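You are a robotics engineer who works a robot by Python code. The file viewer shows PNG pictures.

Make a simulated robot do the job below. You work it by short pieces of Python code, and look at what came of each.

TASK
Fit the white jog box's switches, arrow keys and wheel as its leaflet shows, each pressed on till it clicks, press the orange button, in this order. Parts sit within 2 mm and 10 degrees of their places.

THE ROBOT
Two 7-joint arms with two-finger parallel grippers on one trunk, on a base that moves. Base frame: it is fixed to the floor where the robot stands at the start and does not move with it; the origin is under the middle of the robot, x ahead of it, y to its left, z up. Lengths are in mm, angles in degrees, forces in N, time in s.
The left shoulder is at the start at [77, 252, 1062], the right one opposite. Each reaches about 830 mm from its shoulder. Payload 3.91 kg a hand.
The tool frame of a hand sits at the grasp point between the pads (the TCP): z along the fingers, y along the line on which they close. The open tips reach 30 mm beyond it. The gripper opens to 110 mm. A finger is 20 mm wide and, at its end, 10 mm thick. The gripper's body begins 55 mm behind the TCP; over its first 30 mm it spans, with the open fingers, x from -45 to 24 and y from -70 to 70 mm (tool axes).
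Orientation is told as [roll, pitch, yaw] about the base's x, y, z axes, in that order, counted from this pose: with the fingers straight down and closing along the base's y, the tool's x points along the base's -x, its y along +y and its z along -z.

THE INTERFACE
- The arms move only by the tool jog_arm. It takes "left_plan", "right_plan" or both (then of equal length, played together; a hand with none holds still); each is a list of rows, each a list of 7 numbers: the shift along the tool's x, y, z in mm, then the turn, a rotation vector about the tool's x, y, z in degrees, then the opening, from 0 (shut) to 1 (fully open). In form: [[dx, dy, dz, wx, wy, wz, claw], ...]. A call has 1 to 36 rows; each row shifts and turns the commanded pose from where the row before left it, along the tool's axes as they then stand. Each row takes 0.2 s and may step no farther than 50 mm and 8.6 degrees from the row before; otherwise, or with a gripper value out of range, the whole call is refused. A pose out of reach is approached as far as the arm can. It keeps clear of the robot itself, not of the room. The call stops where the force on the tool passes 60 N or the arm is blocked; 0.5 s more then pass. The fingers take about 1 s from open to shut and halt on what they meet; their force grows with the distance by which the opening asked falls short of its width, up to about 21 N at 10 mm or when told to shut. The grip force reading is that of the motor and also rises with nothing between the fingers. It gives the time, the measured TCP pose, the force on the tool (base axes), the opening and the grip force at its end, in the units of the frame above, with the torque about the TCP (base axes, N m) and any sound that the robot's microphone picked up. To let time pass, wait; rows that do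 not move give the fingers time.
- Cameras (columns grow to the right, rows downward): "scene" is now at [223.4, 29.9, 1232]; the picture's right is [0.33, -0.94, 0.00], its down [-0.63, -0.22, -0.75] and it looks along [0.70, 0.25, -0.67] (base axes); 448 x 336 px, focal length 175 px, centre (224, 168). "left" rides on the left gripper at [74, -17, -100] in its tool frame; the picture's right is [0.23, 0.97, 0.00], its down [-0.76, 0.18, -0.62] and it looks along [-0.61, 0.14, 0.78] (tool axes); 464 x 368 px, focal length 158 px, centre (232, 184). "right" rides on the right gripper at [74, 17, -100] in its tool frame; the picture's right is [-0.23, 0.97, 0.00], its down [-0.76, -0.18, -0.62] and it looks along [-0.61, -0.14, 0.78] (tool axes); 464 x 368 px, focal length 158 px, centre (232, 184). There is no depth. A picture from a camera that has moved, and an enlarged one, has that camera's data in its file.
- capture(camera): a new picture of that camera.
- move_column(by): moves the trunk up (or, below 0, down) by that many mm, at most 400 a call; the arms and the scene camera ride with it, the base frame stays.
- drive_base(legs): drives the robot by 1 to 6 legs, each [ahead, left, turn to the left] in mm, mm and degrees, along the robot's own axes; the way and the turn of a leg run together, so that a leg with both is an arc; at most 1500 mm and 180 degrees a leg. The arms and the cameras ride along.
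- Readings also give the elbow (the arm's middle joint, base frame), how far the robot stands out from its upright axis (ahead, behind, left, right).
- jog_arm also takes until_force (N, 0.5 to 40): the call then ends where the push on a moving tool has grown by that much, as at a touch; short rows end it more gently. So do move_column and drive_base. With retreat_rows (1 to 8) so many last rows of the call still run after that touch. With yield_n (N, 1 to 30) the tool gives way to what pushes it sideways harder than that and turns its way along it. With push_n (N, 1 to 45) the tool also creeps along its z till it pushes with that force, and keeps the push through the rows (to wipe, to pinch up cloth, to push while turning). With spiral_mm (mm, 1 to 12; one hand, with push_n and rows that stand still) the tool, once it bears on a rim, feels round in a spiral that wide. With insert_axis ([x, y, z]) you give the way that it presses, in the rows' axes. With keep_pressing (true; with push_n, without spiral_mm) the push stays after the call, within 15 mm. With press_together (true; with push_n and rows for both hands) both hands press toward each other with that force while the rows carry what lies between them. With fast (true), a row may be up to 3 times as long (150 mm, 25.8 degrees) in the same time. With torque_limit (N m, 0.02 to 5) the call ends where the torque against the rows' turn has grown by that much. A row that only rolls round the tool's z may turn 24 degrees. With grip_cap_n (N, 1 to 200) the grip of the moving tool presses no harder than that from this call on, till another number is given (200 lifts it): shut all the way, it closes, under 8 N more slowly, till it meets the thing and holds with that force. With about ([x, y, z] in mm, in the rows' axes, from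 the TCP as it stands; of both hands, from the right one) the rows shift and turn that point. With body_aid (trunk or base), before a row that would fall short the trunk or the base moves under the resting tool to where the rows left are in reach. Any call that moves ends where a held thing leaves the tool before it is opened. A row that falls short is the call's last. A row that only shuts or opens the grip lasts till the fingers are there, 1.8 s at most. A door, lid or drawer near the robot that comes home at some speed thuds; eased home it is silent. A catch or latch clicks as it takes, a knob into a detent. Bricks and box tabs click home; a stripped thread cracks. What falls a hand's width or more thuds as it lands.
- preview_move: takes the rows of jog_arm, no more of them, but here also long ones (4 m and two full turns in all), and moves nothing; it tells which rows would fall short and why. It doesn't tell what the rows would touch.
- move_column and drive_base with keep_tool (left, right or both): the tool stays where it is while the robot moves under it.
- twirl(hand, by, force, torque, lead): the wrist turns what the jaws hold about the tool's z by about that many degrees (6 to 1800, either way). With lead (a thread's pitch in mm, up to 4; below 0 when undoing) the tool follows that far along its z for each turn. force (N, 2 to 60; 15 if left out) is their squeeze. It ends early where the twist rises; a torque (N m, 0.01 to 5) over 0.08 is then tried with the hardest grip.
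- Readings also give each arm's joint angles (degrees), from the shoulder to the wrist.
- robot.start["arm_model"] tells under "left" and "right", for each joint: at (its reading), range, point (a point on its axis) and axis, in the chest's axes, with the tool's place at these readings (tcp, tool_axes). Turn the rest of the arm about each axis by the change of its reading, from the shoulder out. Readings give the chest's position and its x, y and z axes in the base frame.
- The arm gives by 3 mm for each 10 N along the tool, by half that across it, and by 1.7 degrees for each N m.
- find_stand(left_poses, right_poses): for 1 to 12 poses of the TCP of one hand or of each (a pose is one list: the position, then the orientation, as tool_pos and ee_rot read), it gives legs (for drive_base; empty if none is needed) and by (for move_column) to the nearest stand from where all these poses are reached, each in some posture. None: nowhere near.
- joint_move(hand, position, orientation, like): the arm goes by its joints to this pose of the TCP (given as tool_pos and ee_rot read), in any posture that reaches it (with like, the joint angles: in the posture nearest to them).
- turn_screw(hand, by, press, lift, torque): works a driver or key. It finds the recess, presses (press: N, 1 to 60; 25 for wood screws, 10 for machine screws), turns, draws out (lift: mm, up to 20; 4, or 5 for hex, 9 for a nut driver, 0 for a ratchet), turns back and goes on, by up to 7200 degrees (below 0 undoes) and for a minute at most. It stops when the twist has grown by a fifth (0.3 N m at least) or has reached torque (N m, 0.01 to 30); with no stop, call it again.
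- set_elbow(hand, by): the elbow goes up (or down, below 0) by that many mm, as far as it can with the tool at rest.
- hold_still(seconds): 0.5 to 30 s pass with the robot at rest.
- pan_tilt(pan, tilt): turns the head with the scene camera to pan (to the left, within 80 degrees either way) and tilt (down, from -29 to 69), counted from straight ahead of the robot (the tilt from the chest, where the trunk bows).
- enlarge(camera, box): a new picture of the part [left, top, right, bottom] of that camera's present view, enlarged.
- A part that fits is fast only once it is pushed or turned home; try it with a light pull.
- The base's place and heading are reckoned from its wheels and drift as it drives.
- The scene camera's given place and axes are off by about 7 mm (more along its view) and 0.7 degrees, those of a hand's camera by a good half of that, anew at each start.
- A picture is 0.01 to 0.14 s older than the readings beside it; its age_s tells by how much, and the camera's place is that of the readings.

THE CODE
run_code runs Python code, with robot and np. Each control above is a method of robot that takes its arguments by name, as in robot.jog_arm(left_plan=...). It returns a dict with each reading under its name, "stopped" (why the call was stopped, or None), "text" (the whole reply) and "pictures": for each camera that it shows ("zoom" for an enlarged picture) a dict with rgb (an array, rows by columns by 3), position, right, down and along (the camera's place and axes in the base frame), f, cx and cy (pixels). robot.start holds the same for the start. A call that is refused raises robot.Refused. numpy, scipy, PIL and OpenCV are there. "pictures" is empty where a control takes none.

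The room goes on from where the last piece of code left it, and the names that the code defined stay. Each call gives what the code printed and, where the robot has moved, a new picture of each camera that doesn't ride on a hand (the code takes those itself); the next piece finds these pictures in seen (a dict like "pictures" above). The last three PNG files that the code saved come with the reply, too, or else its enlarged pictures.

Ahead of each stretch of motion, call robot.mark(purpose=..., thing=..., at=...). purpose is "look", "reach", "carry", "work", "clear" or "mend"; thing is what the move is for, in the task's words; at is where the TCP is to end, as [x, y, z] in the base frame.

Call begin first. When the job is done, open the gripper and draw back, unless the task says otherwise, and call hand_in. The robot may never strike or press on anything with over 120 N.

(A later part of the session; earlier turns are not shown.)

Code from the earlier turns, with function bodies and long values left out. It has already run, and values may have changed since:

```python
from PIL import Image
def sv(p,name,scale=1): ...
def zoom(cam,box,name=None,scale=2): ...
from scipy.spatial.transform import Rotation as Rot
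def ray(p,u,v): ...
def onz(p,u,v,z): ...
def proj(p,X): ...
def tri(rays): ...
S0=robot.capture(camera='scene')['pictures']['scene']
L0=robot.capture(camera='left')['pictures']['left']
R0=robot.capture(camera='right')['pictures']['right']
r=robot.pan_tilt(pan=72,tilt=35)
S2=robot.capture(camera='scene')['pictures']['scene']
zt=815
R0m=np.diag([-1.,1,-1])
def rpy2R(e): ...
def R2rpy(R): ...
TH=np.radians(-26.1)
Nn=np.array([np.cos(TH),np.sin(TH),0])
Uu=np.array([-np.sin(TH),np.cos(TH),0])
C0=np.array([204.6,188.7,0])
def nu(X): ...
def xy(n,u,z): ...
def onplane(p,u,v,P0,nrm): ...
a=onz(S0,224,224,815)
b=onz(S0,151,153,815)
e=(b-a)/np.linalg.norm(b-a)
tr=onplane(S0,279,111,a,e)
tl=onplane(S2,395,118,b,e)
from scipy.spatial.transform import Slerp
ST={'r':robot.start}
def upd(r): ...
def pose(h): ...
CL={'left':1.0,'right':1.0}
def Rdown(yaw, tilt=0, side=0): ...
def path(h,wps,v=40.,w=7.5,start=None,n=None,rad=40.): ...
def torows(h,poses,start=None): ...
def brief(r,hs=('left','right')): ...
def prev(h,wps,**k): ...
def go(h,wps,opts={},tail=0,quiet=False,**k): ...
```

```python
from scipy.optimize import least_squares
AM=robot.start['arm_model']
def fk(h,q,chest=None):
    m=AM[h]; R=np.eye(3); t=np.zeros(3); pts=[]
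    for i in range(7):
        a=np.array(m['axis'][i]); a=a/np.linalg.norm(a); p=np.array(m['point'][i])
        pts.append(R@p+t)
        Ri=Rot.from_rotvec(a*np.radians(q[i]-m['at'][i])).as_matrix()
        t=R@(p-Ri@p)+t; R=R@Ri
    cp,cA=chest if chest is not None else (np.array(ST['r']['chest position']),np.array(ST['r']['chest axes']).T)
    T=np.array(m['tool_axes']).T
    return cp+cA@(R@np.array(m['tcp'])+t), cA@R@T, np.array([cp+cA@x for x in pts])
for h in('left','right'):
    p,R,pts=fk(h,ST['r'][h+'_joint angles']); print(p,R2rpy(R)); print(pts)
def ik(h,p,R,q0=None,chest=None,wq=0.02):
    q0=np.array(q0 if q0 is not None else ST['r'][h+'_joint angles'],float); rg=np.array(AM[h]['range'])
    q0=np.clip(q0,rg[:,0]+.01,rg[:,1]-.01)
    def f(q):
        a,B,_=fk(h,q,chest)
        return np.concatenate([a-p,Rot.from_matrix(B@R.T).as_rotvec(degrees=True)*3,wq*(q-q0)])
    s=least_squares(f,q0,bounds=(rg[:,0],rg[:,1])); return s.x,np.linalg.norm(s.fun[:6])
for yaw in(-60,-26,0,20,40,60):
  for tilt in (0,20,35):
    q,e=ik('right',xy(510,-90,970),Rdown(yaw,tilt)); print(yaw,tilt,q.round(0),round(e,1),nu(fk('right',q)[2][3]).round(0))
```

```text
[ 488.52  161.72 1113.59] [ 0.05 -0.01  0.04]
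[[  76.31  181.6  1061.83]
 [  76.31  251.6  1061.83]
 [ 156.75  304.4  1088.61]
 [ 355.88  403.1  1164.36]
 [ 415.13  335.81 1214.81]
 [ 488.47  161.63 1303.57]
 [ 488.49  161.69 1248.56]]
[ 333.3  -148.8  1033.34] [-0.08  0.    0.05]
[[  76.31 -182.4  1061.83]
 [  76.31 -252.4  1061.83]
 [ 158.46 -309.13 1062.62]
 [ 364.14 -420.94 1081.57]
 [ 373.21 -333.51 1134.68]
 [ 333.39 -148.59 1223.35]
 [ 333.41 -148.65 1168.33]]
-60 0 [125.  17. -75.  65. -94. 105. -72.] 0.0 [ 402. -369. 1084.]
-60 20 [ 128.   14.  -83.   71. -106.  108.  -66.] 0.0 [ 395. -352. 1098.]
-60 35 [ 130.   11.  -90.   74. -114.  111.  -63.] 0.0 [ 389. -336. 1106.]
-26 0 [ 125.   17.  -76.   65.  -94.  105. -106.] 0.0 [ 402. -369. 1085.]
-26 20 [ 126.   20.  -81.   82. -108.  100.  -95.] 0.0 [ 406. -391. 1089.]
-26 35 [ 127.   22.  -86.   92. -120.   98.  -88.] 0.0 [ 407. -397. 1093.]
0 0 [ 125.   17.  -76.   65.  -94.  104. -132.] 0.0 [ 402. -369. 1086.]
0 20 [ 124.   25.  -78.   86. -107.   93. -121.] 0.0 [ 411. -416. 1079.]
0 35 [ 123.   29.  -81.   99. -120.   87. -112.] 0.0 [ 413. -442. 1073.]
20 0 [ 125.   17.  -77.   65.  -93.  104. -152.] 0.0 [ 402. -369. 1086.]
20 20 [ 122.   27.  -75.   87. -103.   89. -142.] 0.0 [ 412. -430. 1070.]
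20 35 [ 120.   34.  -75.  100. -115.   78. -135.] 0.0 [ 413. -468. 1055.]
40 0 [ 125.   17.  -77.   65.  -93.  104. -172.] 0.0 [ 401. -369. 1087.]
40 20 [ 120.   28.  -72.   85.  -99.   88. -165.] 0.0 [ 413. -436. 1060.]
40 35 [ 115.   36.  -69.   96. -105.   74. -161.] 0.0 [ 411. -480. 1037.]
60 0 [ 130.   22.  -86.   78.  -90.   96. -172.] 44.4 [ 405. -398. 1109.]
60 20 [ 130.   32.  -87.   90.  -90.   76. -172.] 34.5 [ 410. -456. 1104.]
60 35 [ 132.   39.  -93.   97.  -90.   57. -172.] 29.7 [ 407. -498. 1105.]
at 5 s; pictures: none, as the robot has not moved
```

```python
import cv2
def camtool(p,h,r=None):
    tp,TR=pose(h)
    return TR.T@(p['position']-tp), TR.T@np.array([p['right'],p['down'],p['along']]).T
CT={'left':camtool(L0,'left'),'right':camtool(R0,'right')}
print(CT)
def simcam(h,tp,TR):
    c,A=CT[h]; B=TR@A
    return dict(position=tp+TR@c,right=B[:,0],down=B[:,1],along=B[:,2],f=158.5,cx=232,cy=184)
pts=np.array([xy(n,u,825) for n,u in [(522,44),(470,200),(570,200),(470,400),(570,400),(520,600),(380,150)]])
for (n,u,z,yaw,tilt,side) in [(510,-90,970,30,20,20),(510,-60,970,25,15,30),(500,-40,970,-26,0,30),(500,-40,960,0,0,30),(500,-40,960,20,25,10)]:
    R=Rdown(yaw,tilt,side); q,e=ik('right',xy(n,u,z),R); c=simcam('right',xy(n,u,z),R); P=fk('right',q)[2]
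    print((n,u,z,yaw,tilt,side),q.round(0),round(e,1),'cam',nu(c['position']).round(0),'wrist',nu(P[5]).round(0),'elb',nu(P[3]).round(0)); print(proj(c,pts).round(0).tolist())
```

```text
{'left': (array([  74.83,  -15.9 , -100.23]), array([[ 0.23, -0.76, -0.61],
       [ 0.97,  0.18,  0.14],
       [ 0.  , -0.62,  0.78]])), 'right': (array([  73.3 ,   16.98, -101.07]), array([[-0.23, -0.76, -0.61],
       [ 0.97, -0.18, -0.14],
       [ 0.  , -0.62,  0.78]]))}
(510, -90, 970, 30, 20, 20) [ 114.   28.  -62.   78.  -89.   88. -166.] 0.0 cam [ 468. -186. 1040.] wrist [ 530. -177. 1138.] elb [ 411. -440. 1030.]
[[240.0, 145.0], [288.0, 157.0], [258.0, 181.0], [306.0, 177.0], [283.0, 194.0], [307.0, 195.0], [315.0, 120.0]]
(510, -60, 970, 25, 15, 30) [ 113.   22.  -59.   66.  -84.   89. -166.] 0.0 cam [ 478. -157. 1044.] wrist [ 557. -153. 1129.] elb [ 408. -403. 1028.]
[[221.0, 147.0], [274.0, 153.0], [249.0, 183.0], [297.0, 173.0], [277.0, 194.0], [301.0, 192.0], [293.0, 111.0]]
(500, -40, 970, -26, 0, 30) [ 115.   24.  -65.   79.  -95.   81. -102.] 0.0 cam [ 427.  -76. 1066.] wrist [ 500. -135. 1135.] elb [ 409. -412. 1033.]
[[235.0, 130.0], [303.0, 68.0], [301.0, 124.0], [372.0, 43.0], [360.0, 95.0], [412.0, 50.0], [279.0, -2.0]]
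(500, -40, 960, 0, 0, 30) [ 115.   19.  -63.   66.  -86.   88. -135.] 0.0 cam [ 450. -104. 1056.] wrist [ 542. -125. 1125.] elb [ 405. -386. 1033.]
[[234.0, 154.0], [301.0, 131.0], [286.0, 174.0], [347.0, 137.0], [331.0, 171.0], [368.0, 155.0], [301.0, 74.0]]
(500, -40, 960, 20, 25, 10) [ 118.   24.  -72.   84. -103.   80. -144.] 0.0 cam [ 425. -120. 1022.] wrist [ 469. -120. 1130.] elb [ 410. -412. 1050.]
[[243.0, 123.0], [315.0, 132.0], [277.0, 162.0], [345.0, 156.0], [313.0, 175.0], [348.0, 176.0], [356.0, 78.0]]
at 5 s; pictures: none, as the robot has not moved
```

```python
tgt=(xy(510,-50,960),Rdown(-10,10,25),0.62)
q,e=ik('right',*tgt[:2]); P=fk('right',q)[2]; print(q.round(0),e,nu(P[5]),nu(P[3]))
r=prev('right',[tgt])
if 'short' not in r['text']:
    robot.mark(purpose='reach',thing='wheel',at=list(tgt[0]))
    r=go('right',[tgt])
    R1=robot.capture(camera='right')['pictures']['right']; sv(R1,'a.png',2)
    p=zoom('right',[200,60,400,220],'b.png')
```

```text
[ 116.   24.  -67.   78.  -97.   82. -121.] 0.013138788023647133 [ 503.61 -135.47 1129.59] [ 409.94 -414.71 1037.55]
10 rows: every row is in reach
t 7.2 stopped: None
right [644.3, -80.4, 959.8] [24.9, -10.1, -9.7] F [0.0, 0.1, -0.1] T [-0.02, 0.0, -0.02] w 67.6 0.1 J [119.4, 25.1, -73.0, 77.4, -92.2, 78.3, -121.1] E [392.8, -364.2, 1054.9]
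  >> right joints allow a turn about the tool's z of: [290.0, -50.0]
at 7 s; pictures: scene, a.png, b.png
```

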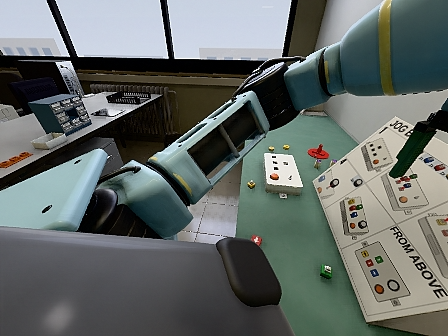

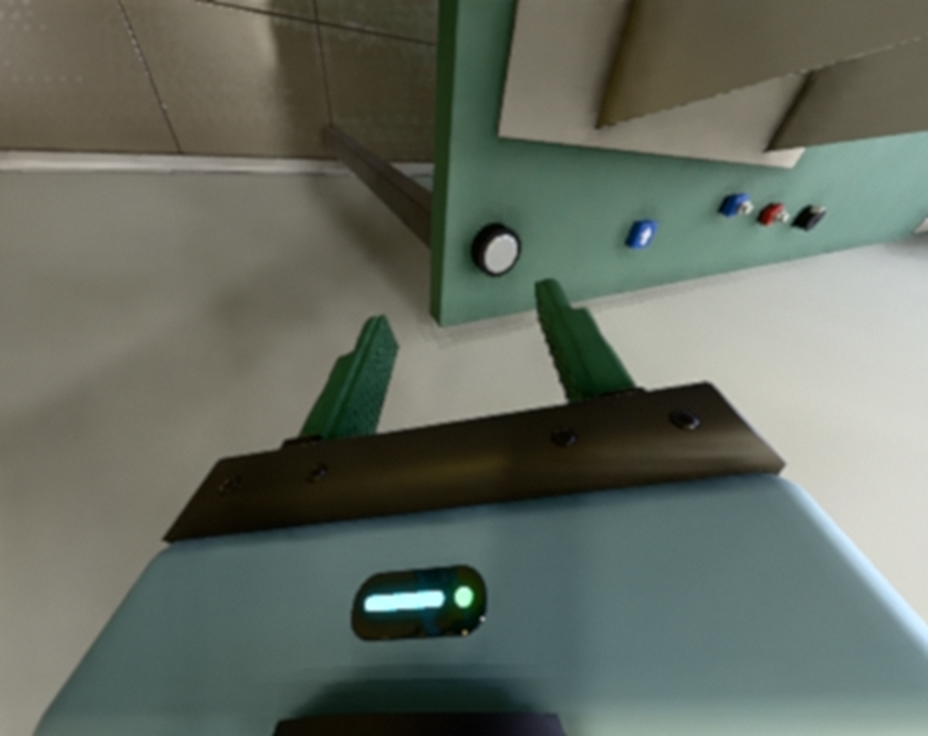

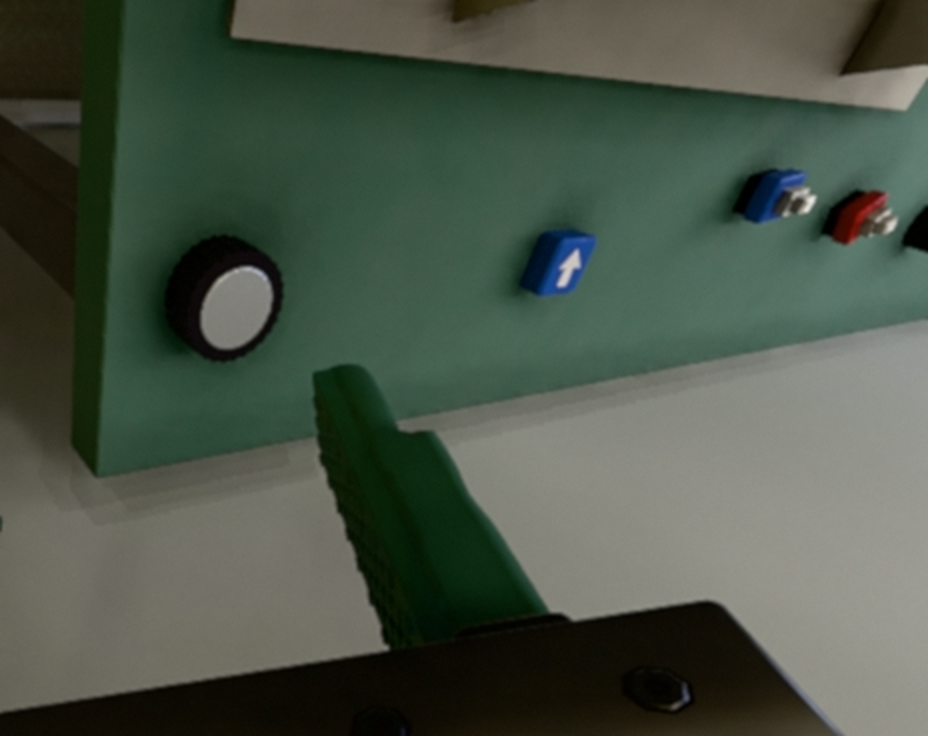

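```python
Z1=zoom('right',[345,75,425,139],'a.png')
Z2=zoom('right',[210,95,290,159],'b.png')
Z3=zoom('right',[230,0,464,186],'c.png')
for k,(uv,z) in {'wheel':((249.5,126.5),833),'bkey':((323,117),828),'bsw':((367,102),828),'rsw':((386,107),828),'black':((405,109),828),'flap r':((250,68),817),'flap l':((396,83),817),'gus1':((299,63),817),'gus2':((383,75),817),'corner':((220,162),815),'back edge':((460,117),815)}.items():
    print(k,nu(onz(R1,*uv,z)))
print(tri([ray(R1,249.5,126.5),ray(S0,279.5,170.7)]))
print(tri([ray(R1,220,162),ray(S0,299.7,170.6)]))
print(tri([ray(R1,250,68),ray(S0,268.3,186.8)]))
```

```text
wheel [525.93  47.34 833.  ]
bkey [521.77 228.39 828.  ]
bsw [495.07 361.18 828.  ]
rsw [508.3  466.37 828.  ]
black [516.8  589.65 828.  ]
flap r [451.71  42.73 817.  ]
flap l [456.77 463.71 817.  ]
gus1 [440.47 128.81 817.  ]
gus2 [444.16 384.31 817.  ]
corner [596.58   7.72 815.  ]
back edge [ 582.52 1366.75  815.  ]
(array([696.79,  -1.01, 832.24]), [1.5, 1.5])
(array([740.42, -68.49, 816.3 ]), [2.2, 2.2])
(array([625.98,  24.39, 818.68]), [3.3, 3.3])
at 7 s; pictures: a.png, b.png, c.png
```

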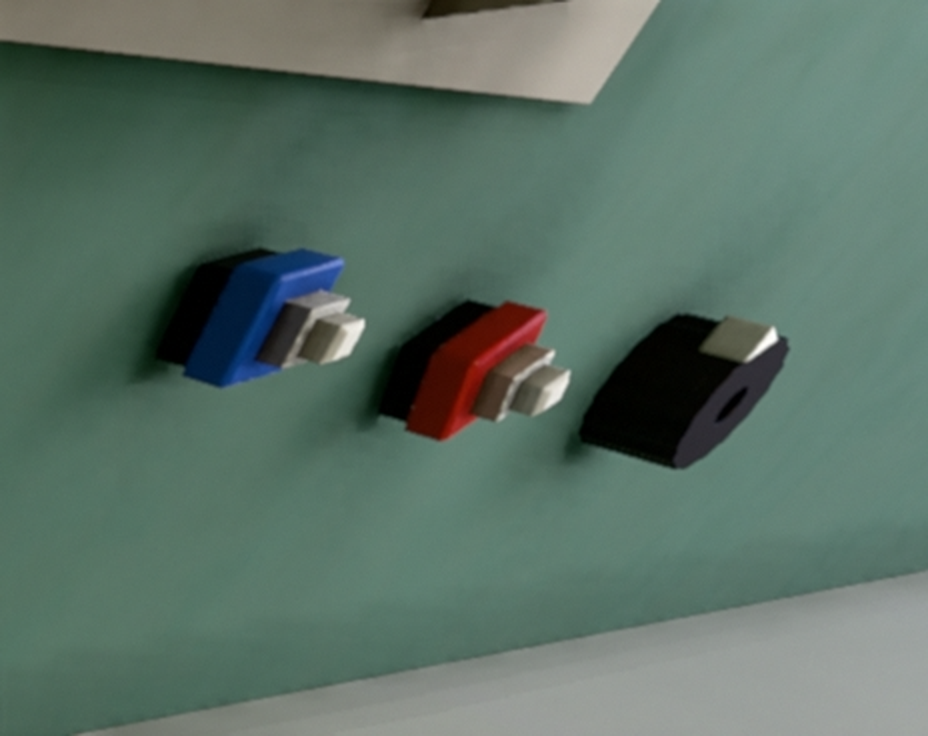

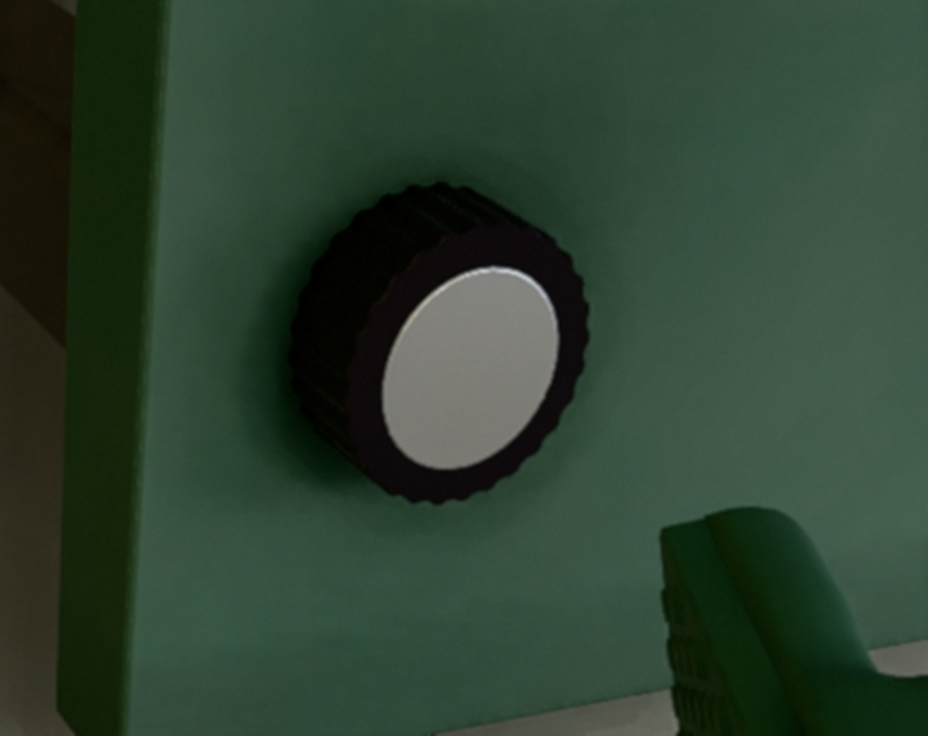

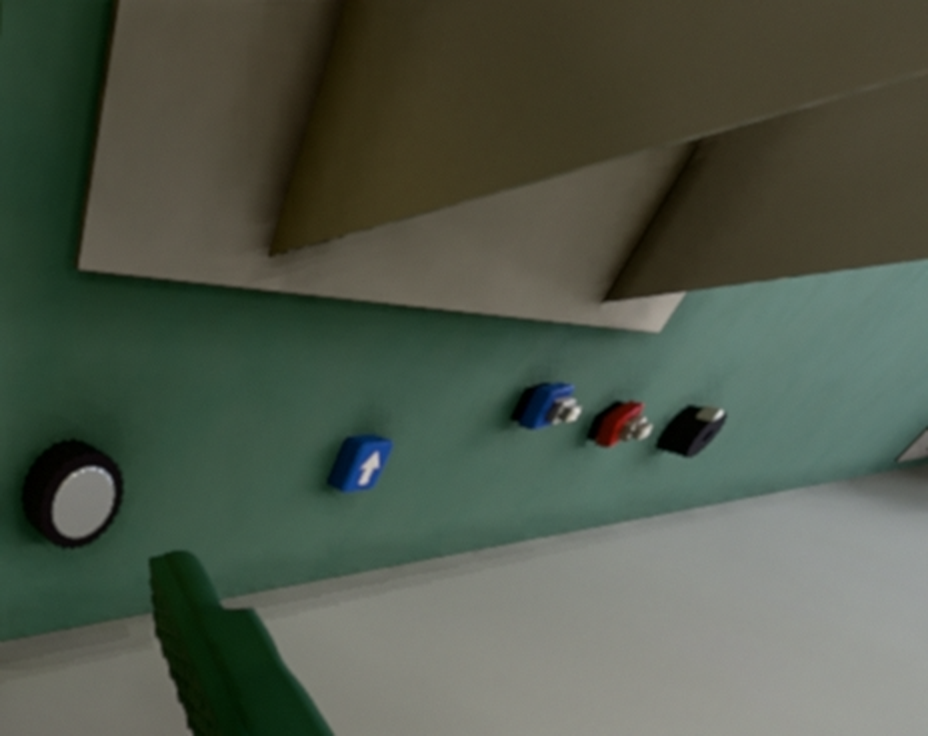

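```python
Zg=zoom('scene',[306,256,346,286],'a.png')
Zy=zoom('scene',[231,170,271,200],'b.png')
Zb=zoom('scene',[256,148,312,190],'c.png')
print(Zg['f'],Zb['f'],Z1['f'])
```

```text
1964.8 1403.4 911.5
at 7 s; pictures: a.png, b.png, c.png
```

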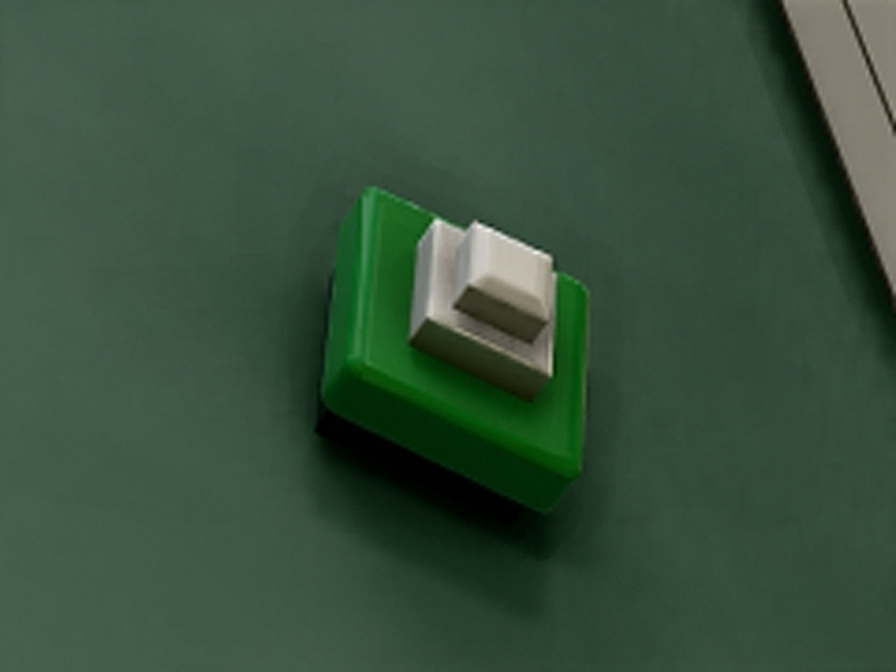

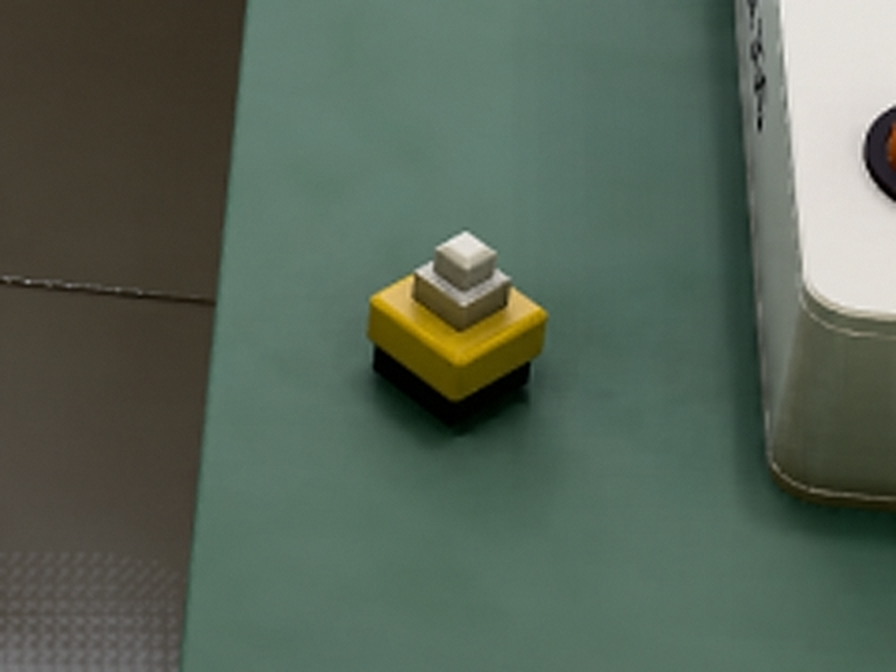

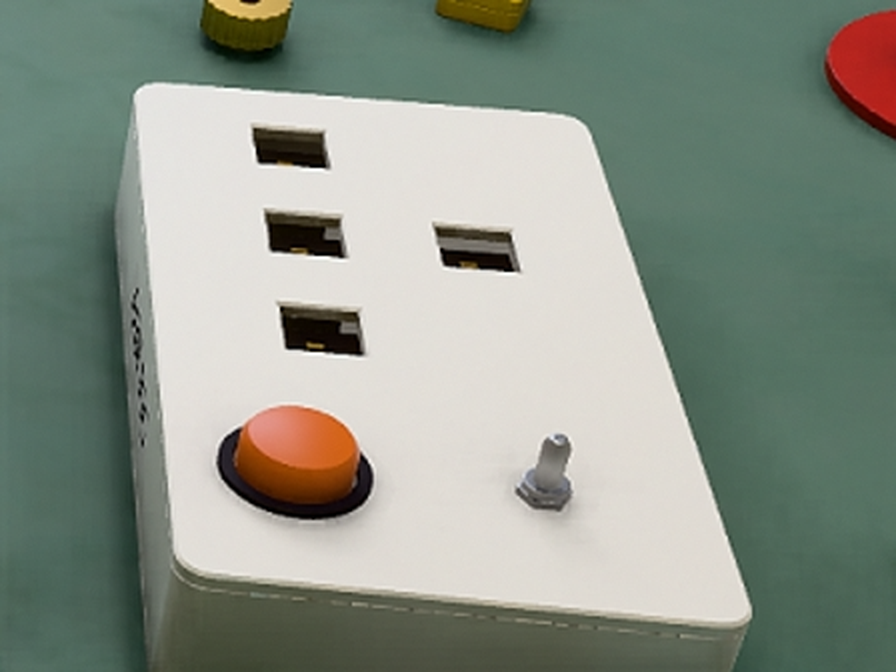

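```python
def P2(p,u,v,z): return nu(onz(p,u/2,v/2,z))
def quad(p,pts,z):
    Q=np.array([P2(p,*x,z) for x in pts]); c=Q.mean(0)
    e=np.roll(Q,-1,0)-Q; L=np.linalg.norm(e,axis=1); ang=np.degrees(np.arctan2(e[:,1],e[:,0]))
    print('c',c.round(1),'L',L.round(1),'ang',((ang+45)%90-45).round(1)); return c
print('green sw top');quad(Zg,[(368,183),(592,283),(583,476),(351,367)],831)
print('collar');quad(Zg,[(437,219),(556,272),(553,378),(428,318)],836)
def vh(p,top,bot,zb):
    B=onz(p,bot[0]/2,bot[1]/2,zb); o,d=ray(p,top[0]/2,top[1]/2); X,e=tri([(o,d),(B,np.array([0,0,1.]))]); return X[2]-zb,e
print('housing h',vh(Zg,(583,476),(545,516),823),vh(Zy,(459,362),(456,402),823))
print('collar h',vh(Zg,(553,378),(533,400),831),vh(Zy,(462,304),(460,330),831))
print('stem h',vh(Zg,(549,320),(533,341),836),vh(Zy,(466,270),(464,291),836))
print('yel');quad(Zy,[(368,298),(458,252),(551,312),(459,364)],831)
print('foot',P2(Zy,373,369,815),P2(Zy,455,424,815),P2(Zy,529,384,815))
print('box h',vh(Zy,(806,300),(775,485),815))
zb=850
print('holes')
for h in ([(250,124),(326,129),(331,170),(255,164)],[(263,208),(343,214),(348,259),(268,252)],[(276,301),(361,308),(367,356),(282,349)],[(431,222),(512,228),(521,273),(440,266)]): quad(Zb,h,zb)
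print('box');quad(Zb,[(133,81),(582,114),(757,626),(174,571)],zb)
print('shaft',P2(Zb,545,497,zb),vh(Zb,(559,437),(545,497),zb),'button',P2(Zb,295,470,zb+1))
print('bsw');quad(Z1,[(282,275),(346,258),(290,366),(222,388)],831)
print('rsw');quad(Z1,[(482,362),(548,311),(508,388),(442,440)],831)
```

```text
green sw top
c [211.5 113.9 831. ] L [20.4 20.3 20.4 20.2] ang [-20.6 -21.  -21.  -21. ]
collar
c [212.  114.4 836. ] L [10.7 11.1 11.  10.8] ang [-20.5 -19.8 -22.2 -21.6]
housing h (np.float64(9.242417787825161), [0.2, 0.2]) (np.float64(8.344681636194423), [0.1, 0.1])
collar h (np.float64(4.92190128528307), [0.1, 0.1]) (np.float64(5.385132775190186), [0.1, 0.1])
stem h (np.float64(4.321484884148617), [0.0, 0.0]) (np.float64(4.33299609851781), [0.0, 0.0])
yel
c [ 41.6 390.8 831. ] L [19.8 20.  20.8 20.5] ang [ 44.1 -41.4 -44.3 -44. ]
foot [ 29.06 392.06 815.  ] [ 42.56 380.39 815.  ] [ 54.4  391.89 815.  ]
box h (np.float64(37.993634318944146), [0.2, 0.2])
holes
c [133.6 557.  850. ] L [20.  21.1 19.5 20.6] ang [ 0.6 -2.3 -0.8 -0.9]
c [133.5 514.7 850. ] L [20.1 21.1 19.6 20.7] ang [-0.1 -2.7 -1.3 -1.3]
c [133.2 472.3 850. ] L [20.3 20.4 19.8 20.4] ang [-0.5 -2.4 -0.3 -1. ]
c [175.4 514.1 850. ] L [20.  20.8 19.5 20.4] ang [-0.  -2.7 -1.2 -1.3]
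box
c [153.1 480.2 850. ] L [119.6 211.3 120.1 211.3] ang [-0.5 -0.2 -0.5 -0.3]
shaft [175.91 412.49 850.  ] (np.float64(16.6253135936945), [0.3, 0.3]) button [121.45 413.36 851.  ]
bsw
c [496.6 367.6 831. ] L [19.8 20.4 21.1 20.9] ang [ 8.5 11.3 10.   7.7]
rsw
c [509.2 469.8 831. ] L [17.6 17.5 18.1 18. ] ang [35.6 21.2 36.9 20.2]
at 7 s; pictures: none, as the robot has not moved
```

```python
Z4=zoom('right',[300,100,344,135],'a.png')
Z5=zoom('right',[355,88,399,123],'b.png')
```

```text
at 7 s; pictures: a.png, b.png
```

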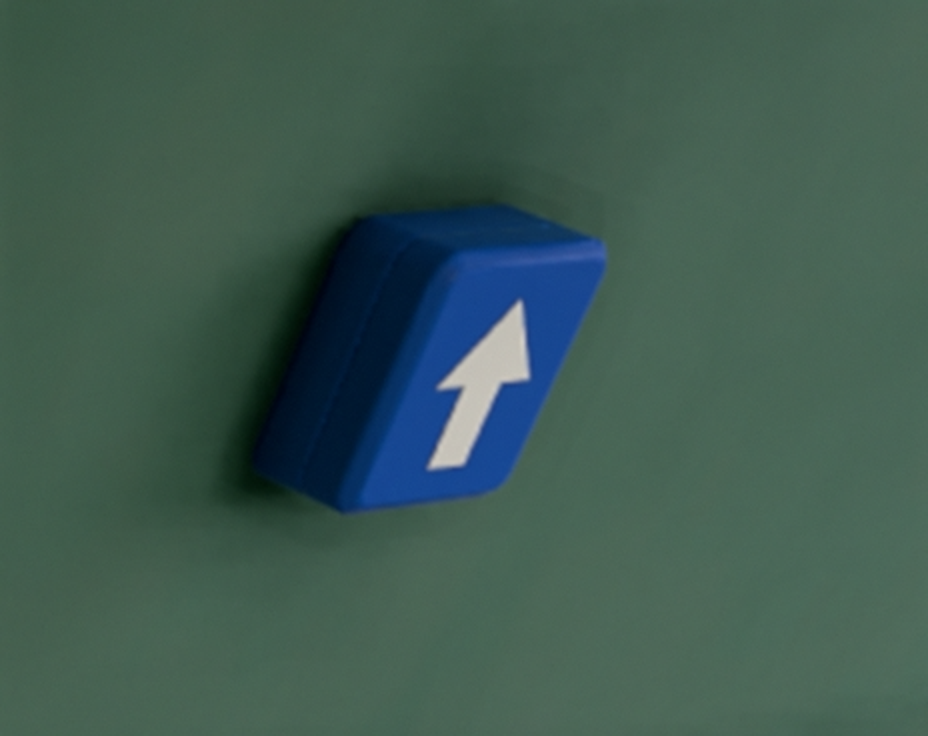

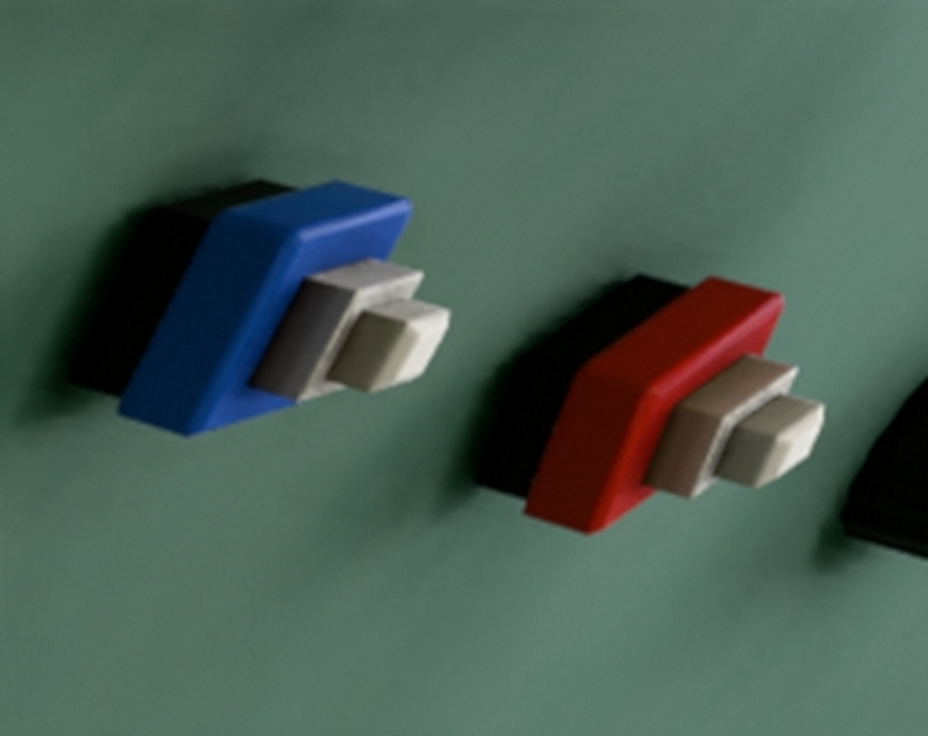

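```python
print('bkey');quad(Z4,[(450,252),(610,240),(503,492),(340,515)],827)
a=P2(Z4,521,298,827);b=P2(Z4,446,468,827);print('arrow',np.degrees(np.arctan2((a-b)[1],(a-b)[0])),np.linalg.norm(a-b))
print('key h',vh(Z4,(343,514),(253,468),815))
for nm,pts in {'bsw':[(186,436),(297,236),(413,203)],'rsw':[(596,533),(645,390),(785,297)]}.items():
    Q=np.array([P2(Z5,*x,831.5) for x in pts]); e=np.diff(Q,axis=0); print(nm,(Q[0]+Q[2])/2,np.linalg.norm(e,axis=1),np.degrees(np.arctan2(e[:,1],e[:,0])))
print('h',vh(Z5,(186,436),(119,410),823),vh(Z5,(596,533),(524,513),823),vh(Z5,(122,395),(70,381),815))
def pz(p,R): return [float(x) for x in list(p)+list(R2rpy(R))]
for nm,hand,poses in [
 ('rsw vert','right',[pz(xy(508,468,850),Rdown(-26+33,0))]),
 ('bsw vert','right',[pz(xy(496,366,850),Rdown(-26+10,0))]),
 ('rsw vert','left',[pz(xy(508,468,850),Rdown(-26+33,0))]),
 ('bsw vert','left',[pz(xy(496,366,850),Rdown(-26+10,0))]),
 ('wheel','right',[pz(xy(526,47,850),Rdown(-26,0))]),
 ('box','right',[pz(xy(133,515,900),Rdown(-26,0))]),
 ]:
    r=robot.find_stand(**{hand+'_poses':poses}); print(nm,hand,r['text'])
```

```text
bkey
c [524.2 229.9 827. ] L [23.3 24.7 24.2 25.1] ang [0.6 4.4 1.6 2.2]
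arrow -178.29244510303022 16.477155801443132
key h (np.float64(11.91042608608143), [0.2, 0.2])
bsw [496.9 365.7 831.5] [20.06 19.34] [-175.04   99.26]
rsw [509.45 469.15 831.5 ] [21.05 21.64] [-144.18  117.78]
h (np.float64(7.942337179915739), [0.2, 0.2]) (np.float64(8.481627133478355), [0.1, 0.1]) (np.float64(5.953851122709125), [0.1, 0.1])
rsw vert right legs: [[300.0, 675.0, 0.0]]
by: 0.0
bsw vert right legs: [[225.0, 600.0, 0.0]]
by: 0.0
rsw vert left legs: [[375.0, -150.0, 0.0], [0.0, 0.0, -15.0]]
by: 100.0
bsw vert left legs: [[300.0, -150.0, 0.0]]
by: 0.0
wheel right legs: [[75.0, -75.0, 0.0], [0.0, 0.0, 30.0]]
by: 0.0
box right legs: [[150.0, 525.0, 0.0]]
by: 0.0
at 7 s; pictures: scene
```

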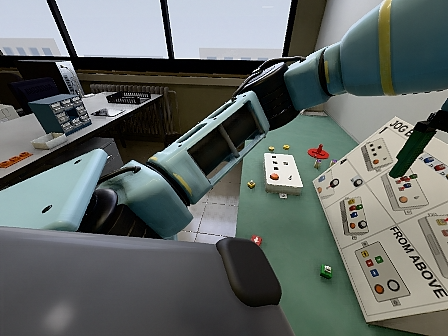

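```python
robot.mark(purpose='look',thing='floor beside the table',at=[644,-80,960])
r=upd(robot.pan_tilt(pan=0,tilt=69))
S3=robot.capture(camera='scene')['pictures']['scene']; sv(S3,'a.png',2)
print({k:v for k,v in S3.items() if k!='rgb'})
for nm,hand,poses in [
 ('all','right',[pz(xy(508,468,850),Rdown(-26+33,0)),pz(xy(496,366,850),Rdown(-26+10,0)),pz(xy(133,515,900),Rdown(-26,0)),pz(xy(133,557,900),Rdown(-26,0)),pz(xy(524,230,850),Rdown(-26,0)),pz(xy(526,47,850),Rdown(-26,0))]),
 ('all','right',[pz(xy(508,468,850),Rdown(-26+33,0)),pz(xy(496,366,850),Rdown(-26+10,0)),pz(xy(133,515,900),Rdown(-26,0)),pz(xy(560,-100,950),Rdown(-26,0))]),
 ('all','left',[pz(xy(508,468,850),Rdown(-26+33,0)),pz(xy(496,366,850),Rdown(-26+10,0)),pz(xy(133,515,900),Rdown(-26,0)),pz(xy(133,557,900),Rdown(-26,0)),pz(xy(524,230,850),Rdown(-26,0)),pz(xy(526,47,850),Rdown(-26,0))]),
 ]:
    r=robot.find_stand(**{hand+'_poses':poses}); print(nm,hand,r['text'])
```

```text
{'position': array([ 198.1,    0.1, 1194.1]), 'right': array([ 0., -1.,  0.]), 'down': array([-0.93, -0.  , -0.36]), 'along': array([ 0.36,  0.  , -0.93]), 'f': 175.4, 'cx': 224.0, 'cy': 168.0, 'age_s': 0.05}
all right legs: [[225.0, 600.0, 0.0], [0.0, 0.0, 15.0]]
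by: 0.0
all right legs: [[150.0, 525.0, 0.0], [0.0, 0.0, 30.0]]
by: 0.0
all left legs: [[375.0, -150.0, 0.0]]
by: 100.0
at 9 s; pictures: scene, a.png
```

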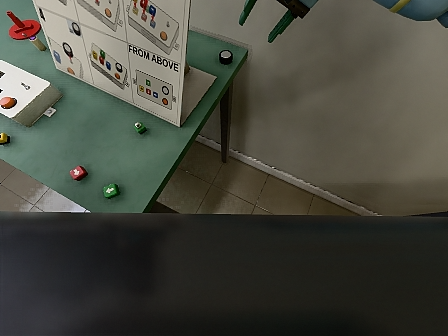

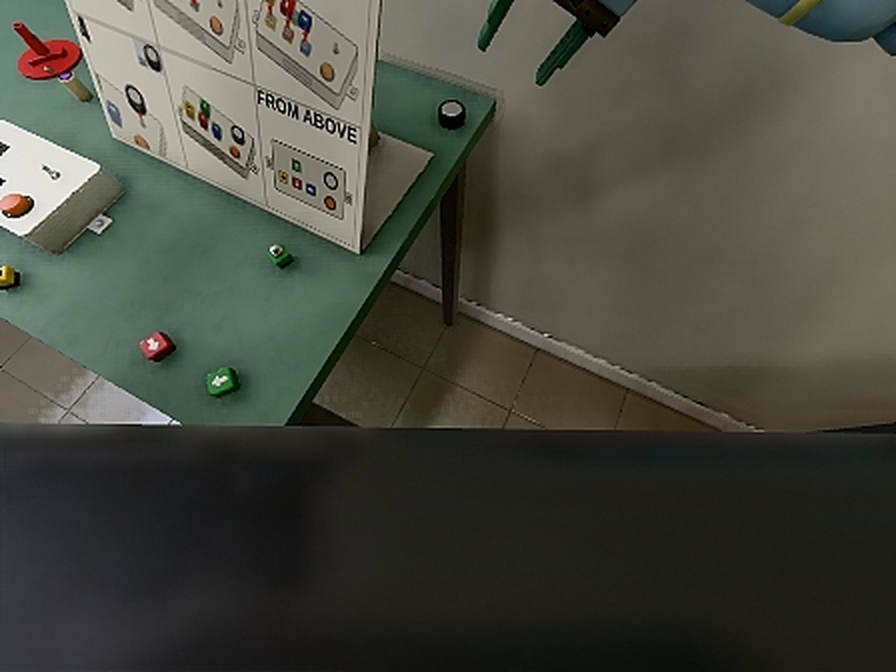

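```python
im=Image.fromarray(R0['rgb'].astype(np.uint8)).crop((150,0,350,80)).resize((1000,400),Image.LANCZOS); im.save('a.png')
print([onz(R0,*uv,z).round(0) for uv in [(213,14),(242,11)] for z in (0,100,800)])
# gripper outline in tool frame
c,A=CT['right']
tc=dict(position=c,right=A[:,0],down=A[:,1],along=A[:,2],f=158.5,cx=232,cy=184)
for uv in [(82,270),(392,232),(110,229),(354,191)]:
    print(uv,[onplane(tc,*uv,np.array([x,0,0]),np.array([1.,0,0])).round(0) for x in (24,20)])
for uv in [(268,141),(277,139),(187,158),(198,172)]:
    print(uv,[onplane(tc,*uv,np.array([0,0,z]),np.array([0,0,1.])).round(1) for z in (30,)])
def chestat(n,u,H,dz):
    hd=np.radians(H)+TH; Rz=Rot.from_euler('z',hd).as_matrix()
    cA=np.array(robot.start['chest axes']).T
    return xy(n,u,0)+Rz@np.array([62.5,0,1072.5+dz]), Rz@cA
def Rt(face,tilt=0,side=0): return Rdown(face+np.degrees(TH),tilt,side)
def tcpfor(P,R,back=24): return P-R[:,2]*back
T={'rsw':(xy(509,469,826),123,20),'bsw':(xy(497,366,826),97,25),'bkey':(xy(524,230,820),92,0),'wheel':(xy(526,47,820),90,0),'gsw':(xy(211,114,826),159,0),'ysw':(xy(41,397,826),135,0),
   'hr':(xy(133,515,858),90,20),'hb':(xy(133,472,858),90,25),'hb key':(xy(133,472,870),180,0),'hg':(xy(175,514,858),180,0),'hy':(xy(133,557,858),90,0)}
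for st in [(290,-220,120,150),(290,-220,135,150),(280,-220,150,150)]:
    ch=chestat(*st); print(st,'shoulder',nu(fk('right',AM['right']['at'],ch)[2][1]).round(0))
    for k,(P,f,t) in T.items():
        R=Rt(f,t); q,e=ik('right',tcpfor(P,R),R,[119,25,-73,77,-92,78,-100],ch); pts=fk('right',q,ch)[2]
        print('  ',k,q.round(0),round(e,1),'elb',nu(pts[3]).round(0),'wr',nu(pts[5]).round(0))
```

```text
[array([  76., -185.,    0.]), array([  92., -180.,  100.]), array([ 206., -148.,  800.]), array([ 99., -44.,   0.]), array([113., -52., 100.]), array([ 213., -106.,  800.])]
(82, 270) [array([ 24., -54., -74.]), array([ 20., -60., -72.])]
(392, 232) [array([ 24.,  53., -74.]), array([ 20.,  56., -71.])]
(110, 229) [array([ 24., -55., -55.]), array([ 20., -61., -52.])]
(354, 191) [array([ 24.,  53., -56.]), array([ 20.,  56., -52.])]
(268, 141) [array([10.8, 34.3, 30. ])]
(277, 139) [array([10.9, 42. , 30. ])]
(187, 158) [array([ 11.2, -41.1,  30. ])]
(198, 172) [array([ -6.1, -36.7,  30. ])]
(290, -220, 120, 150) shoulder [ 469.  -25. 1212.]
   rsw [  96.   82.  -93.   95. -103.   42. -165.] 0.0 elb [ 716.  196. 1177.] wr [ 549.  408. 1027.]
   bsw [  92.   89.  -99.  123. -143.   51.  -99.] 0.0 elb [ 741.  166. 1190.] wr [ 508.  276. 1020.]
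   bkey [  92.   96. -102.  132. -119.   58. -108.] 0.0 elb [ 761.  137. 1208.] wr [ 524.  230. 1034.]
   wheel [  69.   99. -111.  144. -149.   42.  -84.] 46.9 elb [ 768.  122. 1225.] wr [ 559.   88. 1001.]
   gsw [ 104.   31. -107.  127. -119.   80. -118.] 0.0 elb [ 453.  292. 1109.] wr [ 211.  114. 1040.]
   ysw [ 105.    3.  -89.   38. -100.   77. -160.] 0.0 elb [ 300.  247. 1116.] wr [  41.  397. 1040.]
   hr [ 109.   21.  -93.   55. -115.   69. -109.] 0.0 elb [ 391.  291. 1135.] wr [ 133.  442. 1059.]
   hb [ 108.   26.  -95.   73. -125.   72.  -94.] 0.0 elb [ 418.  295. 1133.] wr [ 133.  382. 1052.]
   hb key [ 131.   21. -132.   75.  -90.   50. -172.] 65.1 elb [ 393.  299. 1238.] wr [ 149.  393. 1073.]
   hg [ 133.   22. -142.   75.  -90.   40. -172.] 76.7 elb [ 403.  300. 1248.] wr [ 192.  417. 1056.]
   hy [ 109.    5.  -80.   11. -102.   72. -144.] 29.9 elb [ 306.  258. 1141.] wr [ 155.  519. 1075.]
(290, -220, 135, 150) shoulder [ 412.   14. 1212.]
   rsw [  97.  104. -105.  101.  -97.   30. -167.] 0.0 elb [ 681.  212. 1226.] wr [ 549.  408. 1027.]
   bsw [ 100.  111. -117.  127. -152.   41.  -92.] 0.0 elb [ 704.  175. 1236.] wr [ 508.  276. 1020.]
   bkey [  90.  117. -114.  135. -124.   44. -107.] 0.0 elb [ 710.  154. 1268.] wr [ 524.  230. 1034.]
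   wheel [  89.  122. -147.  144. -164.   30.  -85.] 37.3 elb [ 724.  114. 1279.] wr [ 564.   80. 1017.]
   gsw [  98.   48. -106.  139. -126.   81. -108.] 0.0 elb [ 420.  331. 1106.] wr [ 211.  114. 1040.]
   ysw [ 104.   34.  -90.   70. -101.   76. -143.] 0.0 elb [ 330.  325. 1121.] wr [  41.  397. 1040.]
   hr [ 105.   49.  -90.   79. -119.   71.  -98.] 0.0 elb [ 413.  341. 1142.] wr [ 133.  442. 1059.]
   hb [ 104.   51.  -91.   92. -128.   75.  -86.] 0.0 elb [ 427.  340. 1138.] wr [ 133.  382. 1052.]
   hb key [ 138.   42. -140.   88.  -90.   50. -172.] 47.5 elb [ 379.  344. 1259.] wr [ 140.  414. 1077.]
   hg [ 139.   45. -147.   87.  -93.   43. -172.] 60.2 elb [ 396.  344. 1261.] wr [ 181.  439. 1060.]
   hy [ 106.   35.  -82.   37.  -97.   79. -133.] 0.0 elb [ 332.  330. 1136.] wr [ 133.  557. 1072.]
(280, -220, 150, 150) shoulder [ 337.   38. 1212.]
   rsw [  55.  114. -102.   98. -135.  -10. -113.] 0.0 elb [ 536.  287. 1311.] wr [ 549.  408. 1027.]
   bsw [ 110.  139. -130.  125. -148.   32. -108.] 0.0 elb [ 658.  126. 1244.] wr [ 508.  276. 1020.]
   bkey [  89.  135. -131.  131. -125.   27. -114.] 0.0 elb [ 630.  161. 1315.] wr [ 524.  230. 1034.]
   wheel [  77.  128. -147.  144. -164.   24.  -76.] 51.7 elb [ 605.  198. 1331.] wr [ 516.  119. 1047.]
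   gsw [  87.   67. -102.  144. -130.   78. -106.] 23.4 elb [ 376.  356. 1115.] wr [ 186.  129. 1026.]
   ysw [ 100.   62.  -89.   90. -101.   71. -136.] 0.0 elb [ 330.  365. 1143.] wr [  41.  397. 1040.]
   hr [ 100.   76.  -90.   95. -119.   67.  -92.] 0.0 elb [ 409.  362. 1171.] wr [ 133.  442. 1059.]
   hb [  98.   78.  -91.  107. -129.   71.  -79.] 0.0 elb [ 417.  360. 1171.] wr [ 133.  382. 1052.]
   hb key [ 148.   70. -147.  100.  -98.   57. -172.] 40.4 elb [ 382.  367. 1245.] wr [ 129.  425. 1078.]
   hg [ 146.   75. -147.   97. -105.   56. -172.] 57.4 elb [ 406.  364. 1230.] wr [ 163.  448. 1059.]
   hy [ 100.   68.  -83.   64.  -92.   74. -124.] 0.0 elb [ 361.  367. 1157.] wr [ 133.  557. 1072.]
at 9 s; pictures: a.png
```

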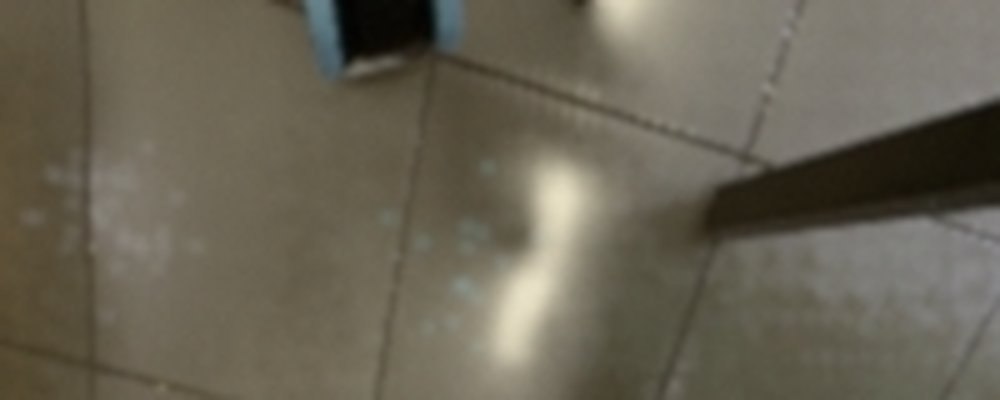

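```python
def standof(r):
    rx,ry,hd=ST['r']['robot x, y, heading']; p=np.array([rx,ry]); 
    if r.get('legs') is None: return None
    for a,l,t in r['legs']:
        c,s=np.cos(np.radians(hd)),np.sin(np.radians(hd)); p=p+np.array([a*c-l*s,a*s+l*c]); hd+=t
    v=nu([p[0],p[1],0]); return (round(v[0]),round(v[1]),round(hd+26.1),r['by'])
import time
t0=time.time()
for hand in('right','left'):
  for (n,u) in [(600,500),(680,500),(750,500),(300,600),(300,700),(100,650)]:
    r=robot.find_stand(**{hand+'_poses':[pz(xy(n,u,870),Rt(60,0))]}); print(hand,n,u,standof(r))
for (n,u) in [(133,515),(133,557)]:
  for (n2,u2) in [(560,-300),(400,-500),(560,-450),(200,-600)]:
    r=robot.find_stand(right_poses=[pz(xy(n,u,870),Rt(90,0)),pz(xy(n2,u2,870),Rt(0,0))]); print(n,u,n2,u2,standof(r))
print(time.time()-t0)
```

```text
right 600 500 (-166, 545, 41, 0.0)
right 680 500 (299, -230, 116, 0.0)
right 750 500 (299, -230, 116, 0.0)
right 300 600 (-167, 377, 26, 0.0)
right 300 700 (-132, 478, 26, 0.0)
right 100 650 (-167, 377, 26, 0.0)
left 600 500 (299, -230, -4, 0.0)
left 680 500 (299, -230, -4, 0.0)
left 750 500 (299, -230, -4, 0.0)
left 300 600 (-167, 377, 26, 0.0)
left 300 700 (-167, 377, 26, 0.0)
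left 100 650 (-269, 76, 26, 0.0)
133 515 560 -300 (-104, -261, 116, 0.0)
133 515 400 -500 (-104, -261, 116, 0.0)
133 515 560 -450 (-104, -261, 116, 0.0)
133 515 200 -600 (-104, -261, 116, 0.0)
133 557 560 -300 None
133 557 400 -500 None
133 557 560 -450 None
133 557 200 -600 (-270, -92, 86, 0.0)
8.93725872039795
at 9 s; pictures: scene
```

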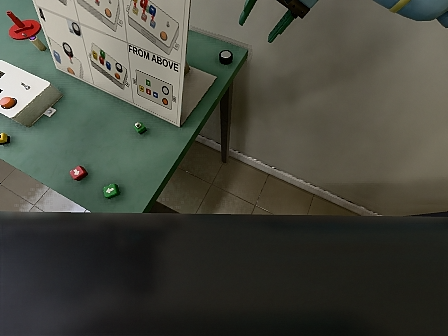

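```python
print(ST['r']['text'])
for h in('left','right'):
    p=robot.capture(camera=h)['pictures'][h]
    c,A=camtool(p,h); print(h,c,(A*1000).round(1).tolist(), fk(h,ST['r'][h+'_joint angles'])[0])
print(camtool(R1,'right')[0],(CT['left'][1]*1000).round(1).tolist(),(CT['right'][1]*1000).round(1).tolist())
T={'gsw':(xy(211,114,826),69,0),'gsw2':(xy(211,114,826),-21,0),'ysw':(xy(41,397,826),45,0),'hg':(xy(175,514,858),0,0),'hg2':(xy(175,514,858),90,0),'hy':(xy(133,557,858),90,0),'hy0':(xy(133,557,858),0,0)}
for k,(P,f,t) in T.items():
    R=Rt(f,t); q,e=ik('left',tcpfor(P,R),R); pts=fk('left',q)[2]
    print('  ',k,q.round(0),round(e,1),'elb',nu(pts[3]).round(0),'wr',nu(pts[5]).round(0))
prev('left',[(xy(190,114,980),Rt(69),.4),(xy(211,114,853),Rt(69),.4)])
prev('left',[(xy(190,114,980),Rt(69),.4),(xy(175,514,930),Rt(90),.4),(xy(175,514,880),Rt(90),.4)])
prev('left',[(xy(190,114,980),Rt(69),.4),(xy(133,557,930),Rt(90),.4),(xy(133,557,880),Rt(90),.4)])
```

```text
time: 9.1
left_tool_pos: [490.1, 160.6, 1113.7]
left_ee_rot: [0.0, -0.1, 0.0]
left_contact_force: [0.2, -0.2, -1.0]
left_torque: [-0.01, -0.01, -0.02]
left_grip_width: 110.0
left_finger_force: 0.2
left_joint angles: [141.0, 31.8, -72.9, 92.3, -71.3, 115.4, -112.8]
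left_elbow: [356.5, 403.3, 1164.0]
right_tool_pos: [644.2, -80.2, 959.8]
right_ee_rot: [24.9, -10.1, -9.7]
right_contact_force: [-0.5, -0.8, -0.5]
right_torque: [-0.02, -0.02, -0.01]
right_grip_width: 67.6
right_finger_force: 0.0
right_joint angles: [119.4, 25.1, -73.0, 77.5, -92.3, 78.3, -121.1]
right_elbow: [392.8, -364.2, 1054.9]
trunk travel left (down, up): [-325.0, 189.0]
robot x, y, heading: [-3.1, 0.3, 0.1]
stands out: [675.0, 312.0, 478.0, 444.0]
chest position: [60.6, -0.2, 1071.3]
chest axes: [[0.8446, 0.0, -0.5355], [0.0, 1.0, 0.0], [0.5355, 0.0, 0.8446]]
head pan, tilt: [0.1, 68.8]
left [  74.83  -15.9  -100.23] [[227.3, -762.3, -606.0], [973.8, 178.3, 141.0], [0.6, -622.2, 783.0]] [ 489.2   161.79 1114.33]
right [ 73.62  17.13 -99.79] [[-229.6, -762.2, -605.2], [973.4, -178.9, -143.8], [1.3, -622.1, 783.0]] [643.99 -80.09 958.28]
[ 73.49  16.96 -99.84] [[227.3, -762.3, -606.0], [973.8, 178.3, 141.0], [0.6, -622.2, 783.0]] [[-228.1, -760.5, -607.9], [973.6, -177.2, -143.6], [1.5, -624.7, 780.9]]
   gsw [115.  48. -85. 120. -95.  92. -65.] 0.0 elb [ -25.  313. 1032.] wr [ 211.  114. 1040.]
   gsw2 [ 117.   48.  -87.  120.  -94.   91. -155.] 0.0 elb [ -25.  313. 1038.] wr [ 211.  114. 1040.]
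   ysw [ 121.   89.  -92.  105.  -91.   87. -145.] 0.0 elb [-256.  315. 1059.] wr [  41.  397. 1040.]
   hg [ 153.   61. -137.   81.  -90.   68. -172.] 78.5 elb [-117.  326. 1133.] wr [ 165.  427. 1056.]
   hg2 [ 122.   57.  -87.   51.  -92.   92. -122.] 0.0 elb [ -71.  327. 1062.] wr [ 175.  514. 1072.]
   hy [ 123.   57.  -88.   41.  -92.   92. -132.] 0.0 elb [ -74.  328. 1063.] wr [ 133.  557. 1072.]
   hy0 [ 160.   63. -147.   81.  -93.   63. -172.] 94.0 elb [-139.  325. 1139.] wr [ 128.  451. 1048.]
11 rows: every row is in reach
19 rows: every row is in reach
20 rows: every row is in reach
at 9 s; pictures: scene
```

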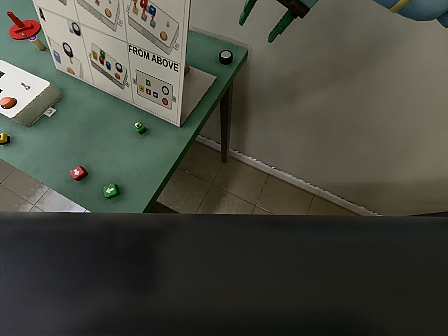

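```python
robot.mark(purpose='look',thing='jog box',at=[490,161,1114])
r=upd(robot.pan_tilt(pan=55,tilt=48))
PIC={'S0':S0,'S2':S2,'L0':L0,'R0':R0,'R1':R1}
def zat(cam,X,name,half=None,full=None):
    """enlarged picture round 3D point X"""
    f=full if full is not None else robot.capture(camera=cam)['pictures'][cam]
    H,W=f['rgb'].shape[:2]; u,v=proj(f,X); hw=half or W/12; hh=hw*H/W
    u=min(max(u,hw),W-hw); v=min(max(v,hh),H-hh)
    p=robot.enlarge(camera=cam,box=[float(u-hw),float(v-hh),float(u+hw),float(v+hh)])['pictures']['zoom']; p['cam']=cam
    PIC[name]=p; return p
def cap(cam,name):
    p=robot.capture(camera=cam)['pictures'][cam]; p['cam']=cam; PIC[name]=p; return p
f=cap('scene','S4')
zat('scene',xy(150,500,850),'S4box',37,f); zat('scene',xy(211,114,830),'S4g',25,f); zat('scene',xy(41,397,830),'S4y',25,f)
f=cap('left','L0b')
zat('left',xy(150,500,850),'L0box',38,f); zat('left',xy(211,114,830),'L0g',25,f); zat('left',xy(41,397,830),'L0y',25,f); zat('left',xy(52,177,827),'L0rk',25,f)
robot.mark(purpose='reach',thing='green switch',at=list(xy(211,114,851)))
r=go('left',[(xy(205,108,950),Rt(69),.4)])
f=cap('left','L1'); sv(f,'a.png',2)
sv(zat('left',xy(211,114,830),'L1g',38,f),'b.png',2)
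sv(zat('left',xy(150,500,850),'L1box',38,f),'c.png',2)
```

```text
t 12.6 stopped: None
left [432.6, 197.6, 950.6] [0.0, 0.0, 42.7] F [0.3, -0.2, -0.3] T [0.02, 0.01, -0.02] w 43.7 0.1 J [137.3, 48.4, -93.2, 120.7, -77.4, 91.9, -64.9] E [312.0, 479.5, 1125.8]
  >> left joints allow a turn about the tool's z of: [110.0, -240.0]
at 13 s; pictures: scene, a.png, b.png, c.png
```

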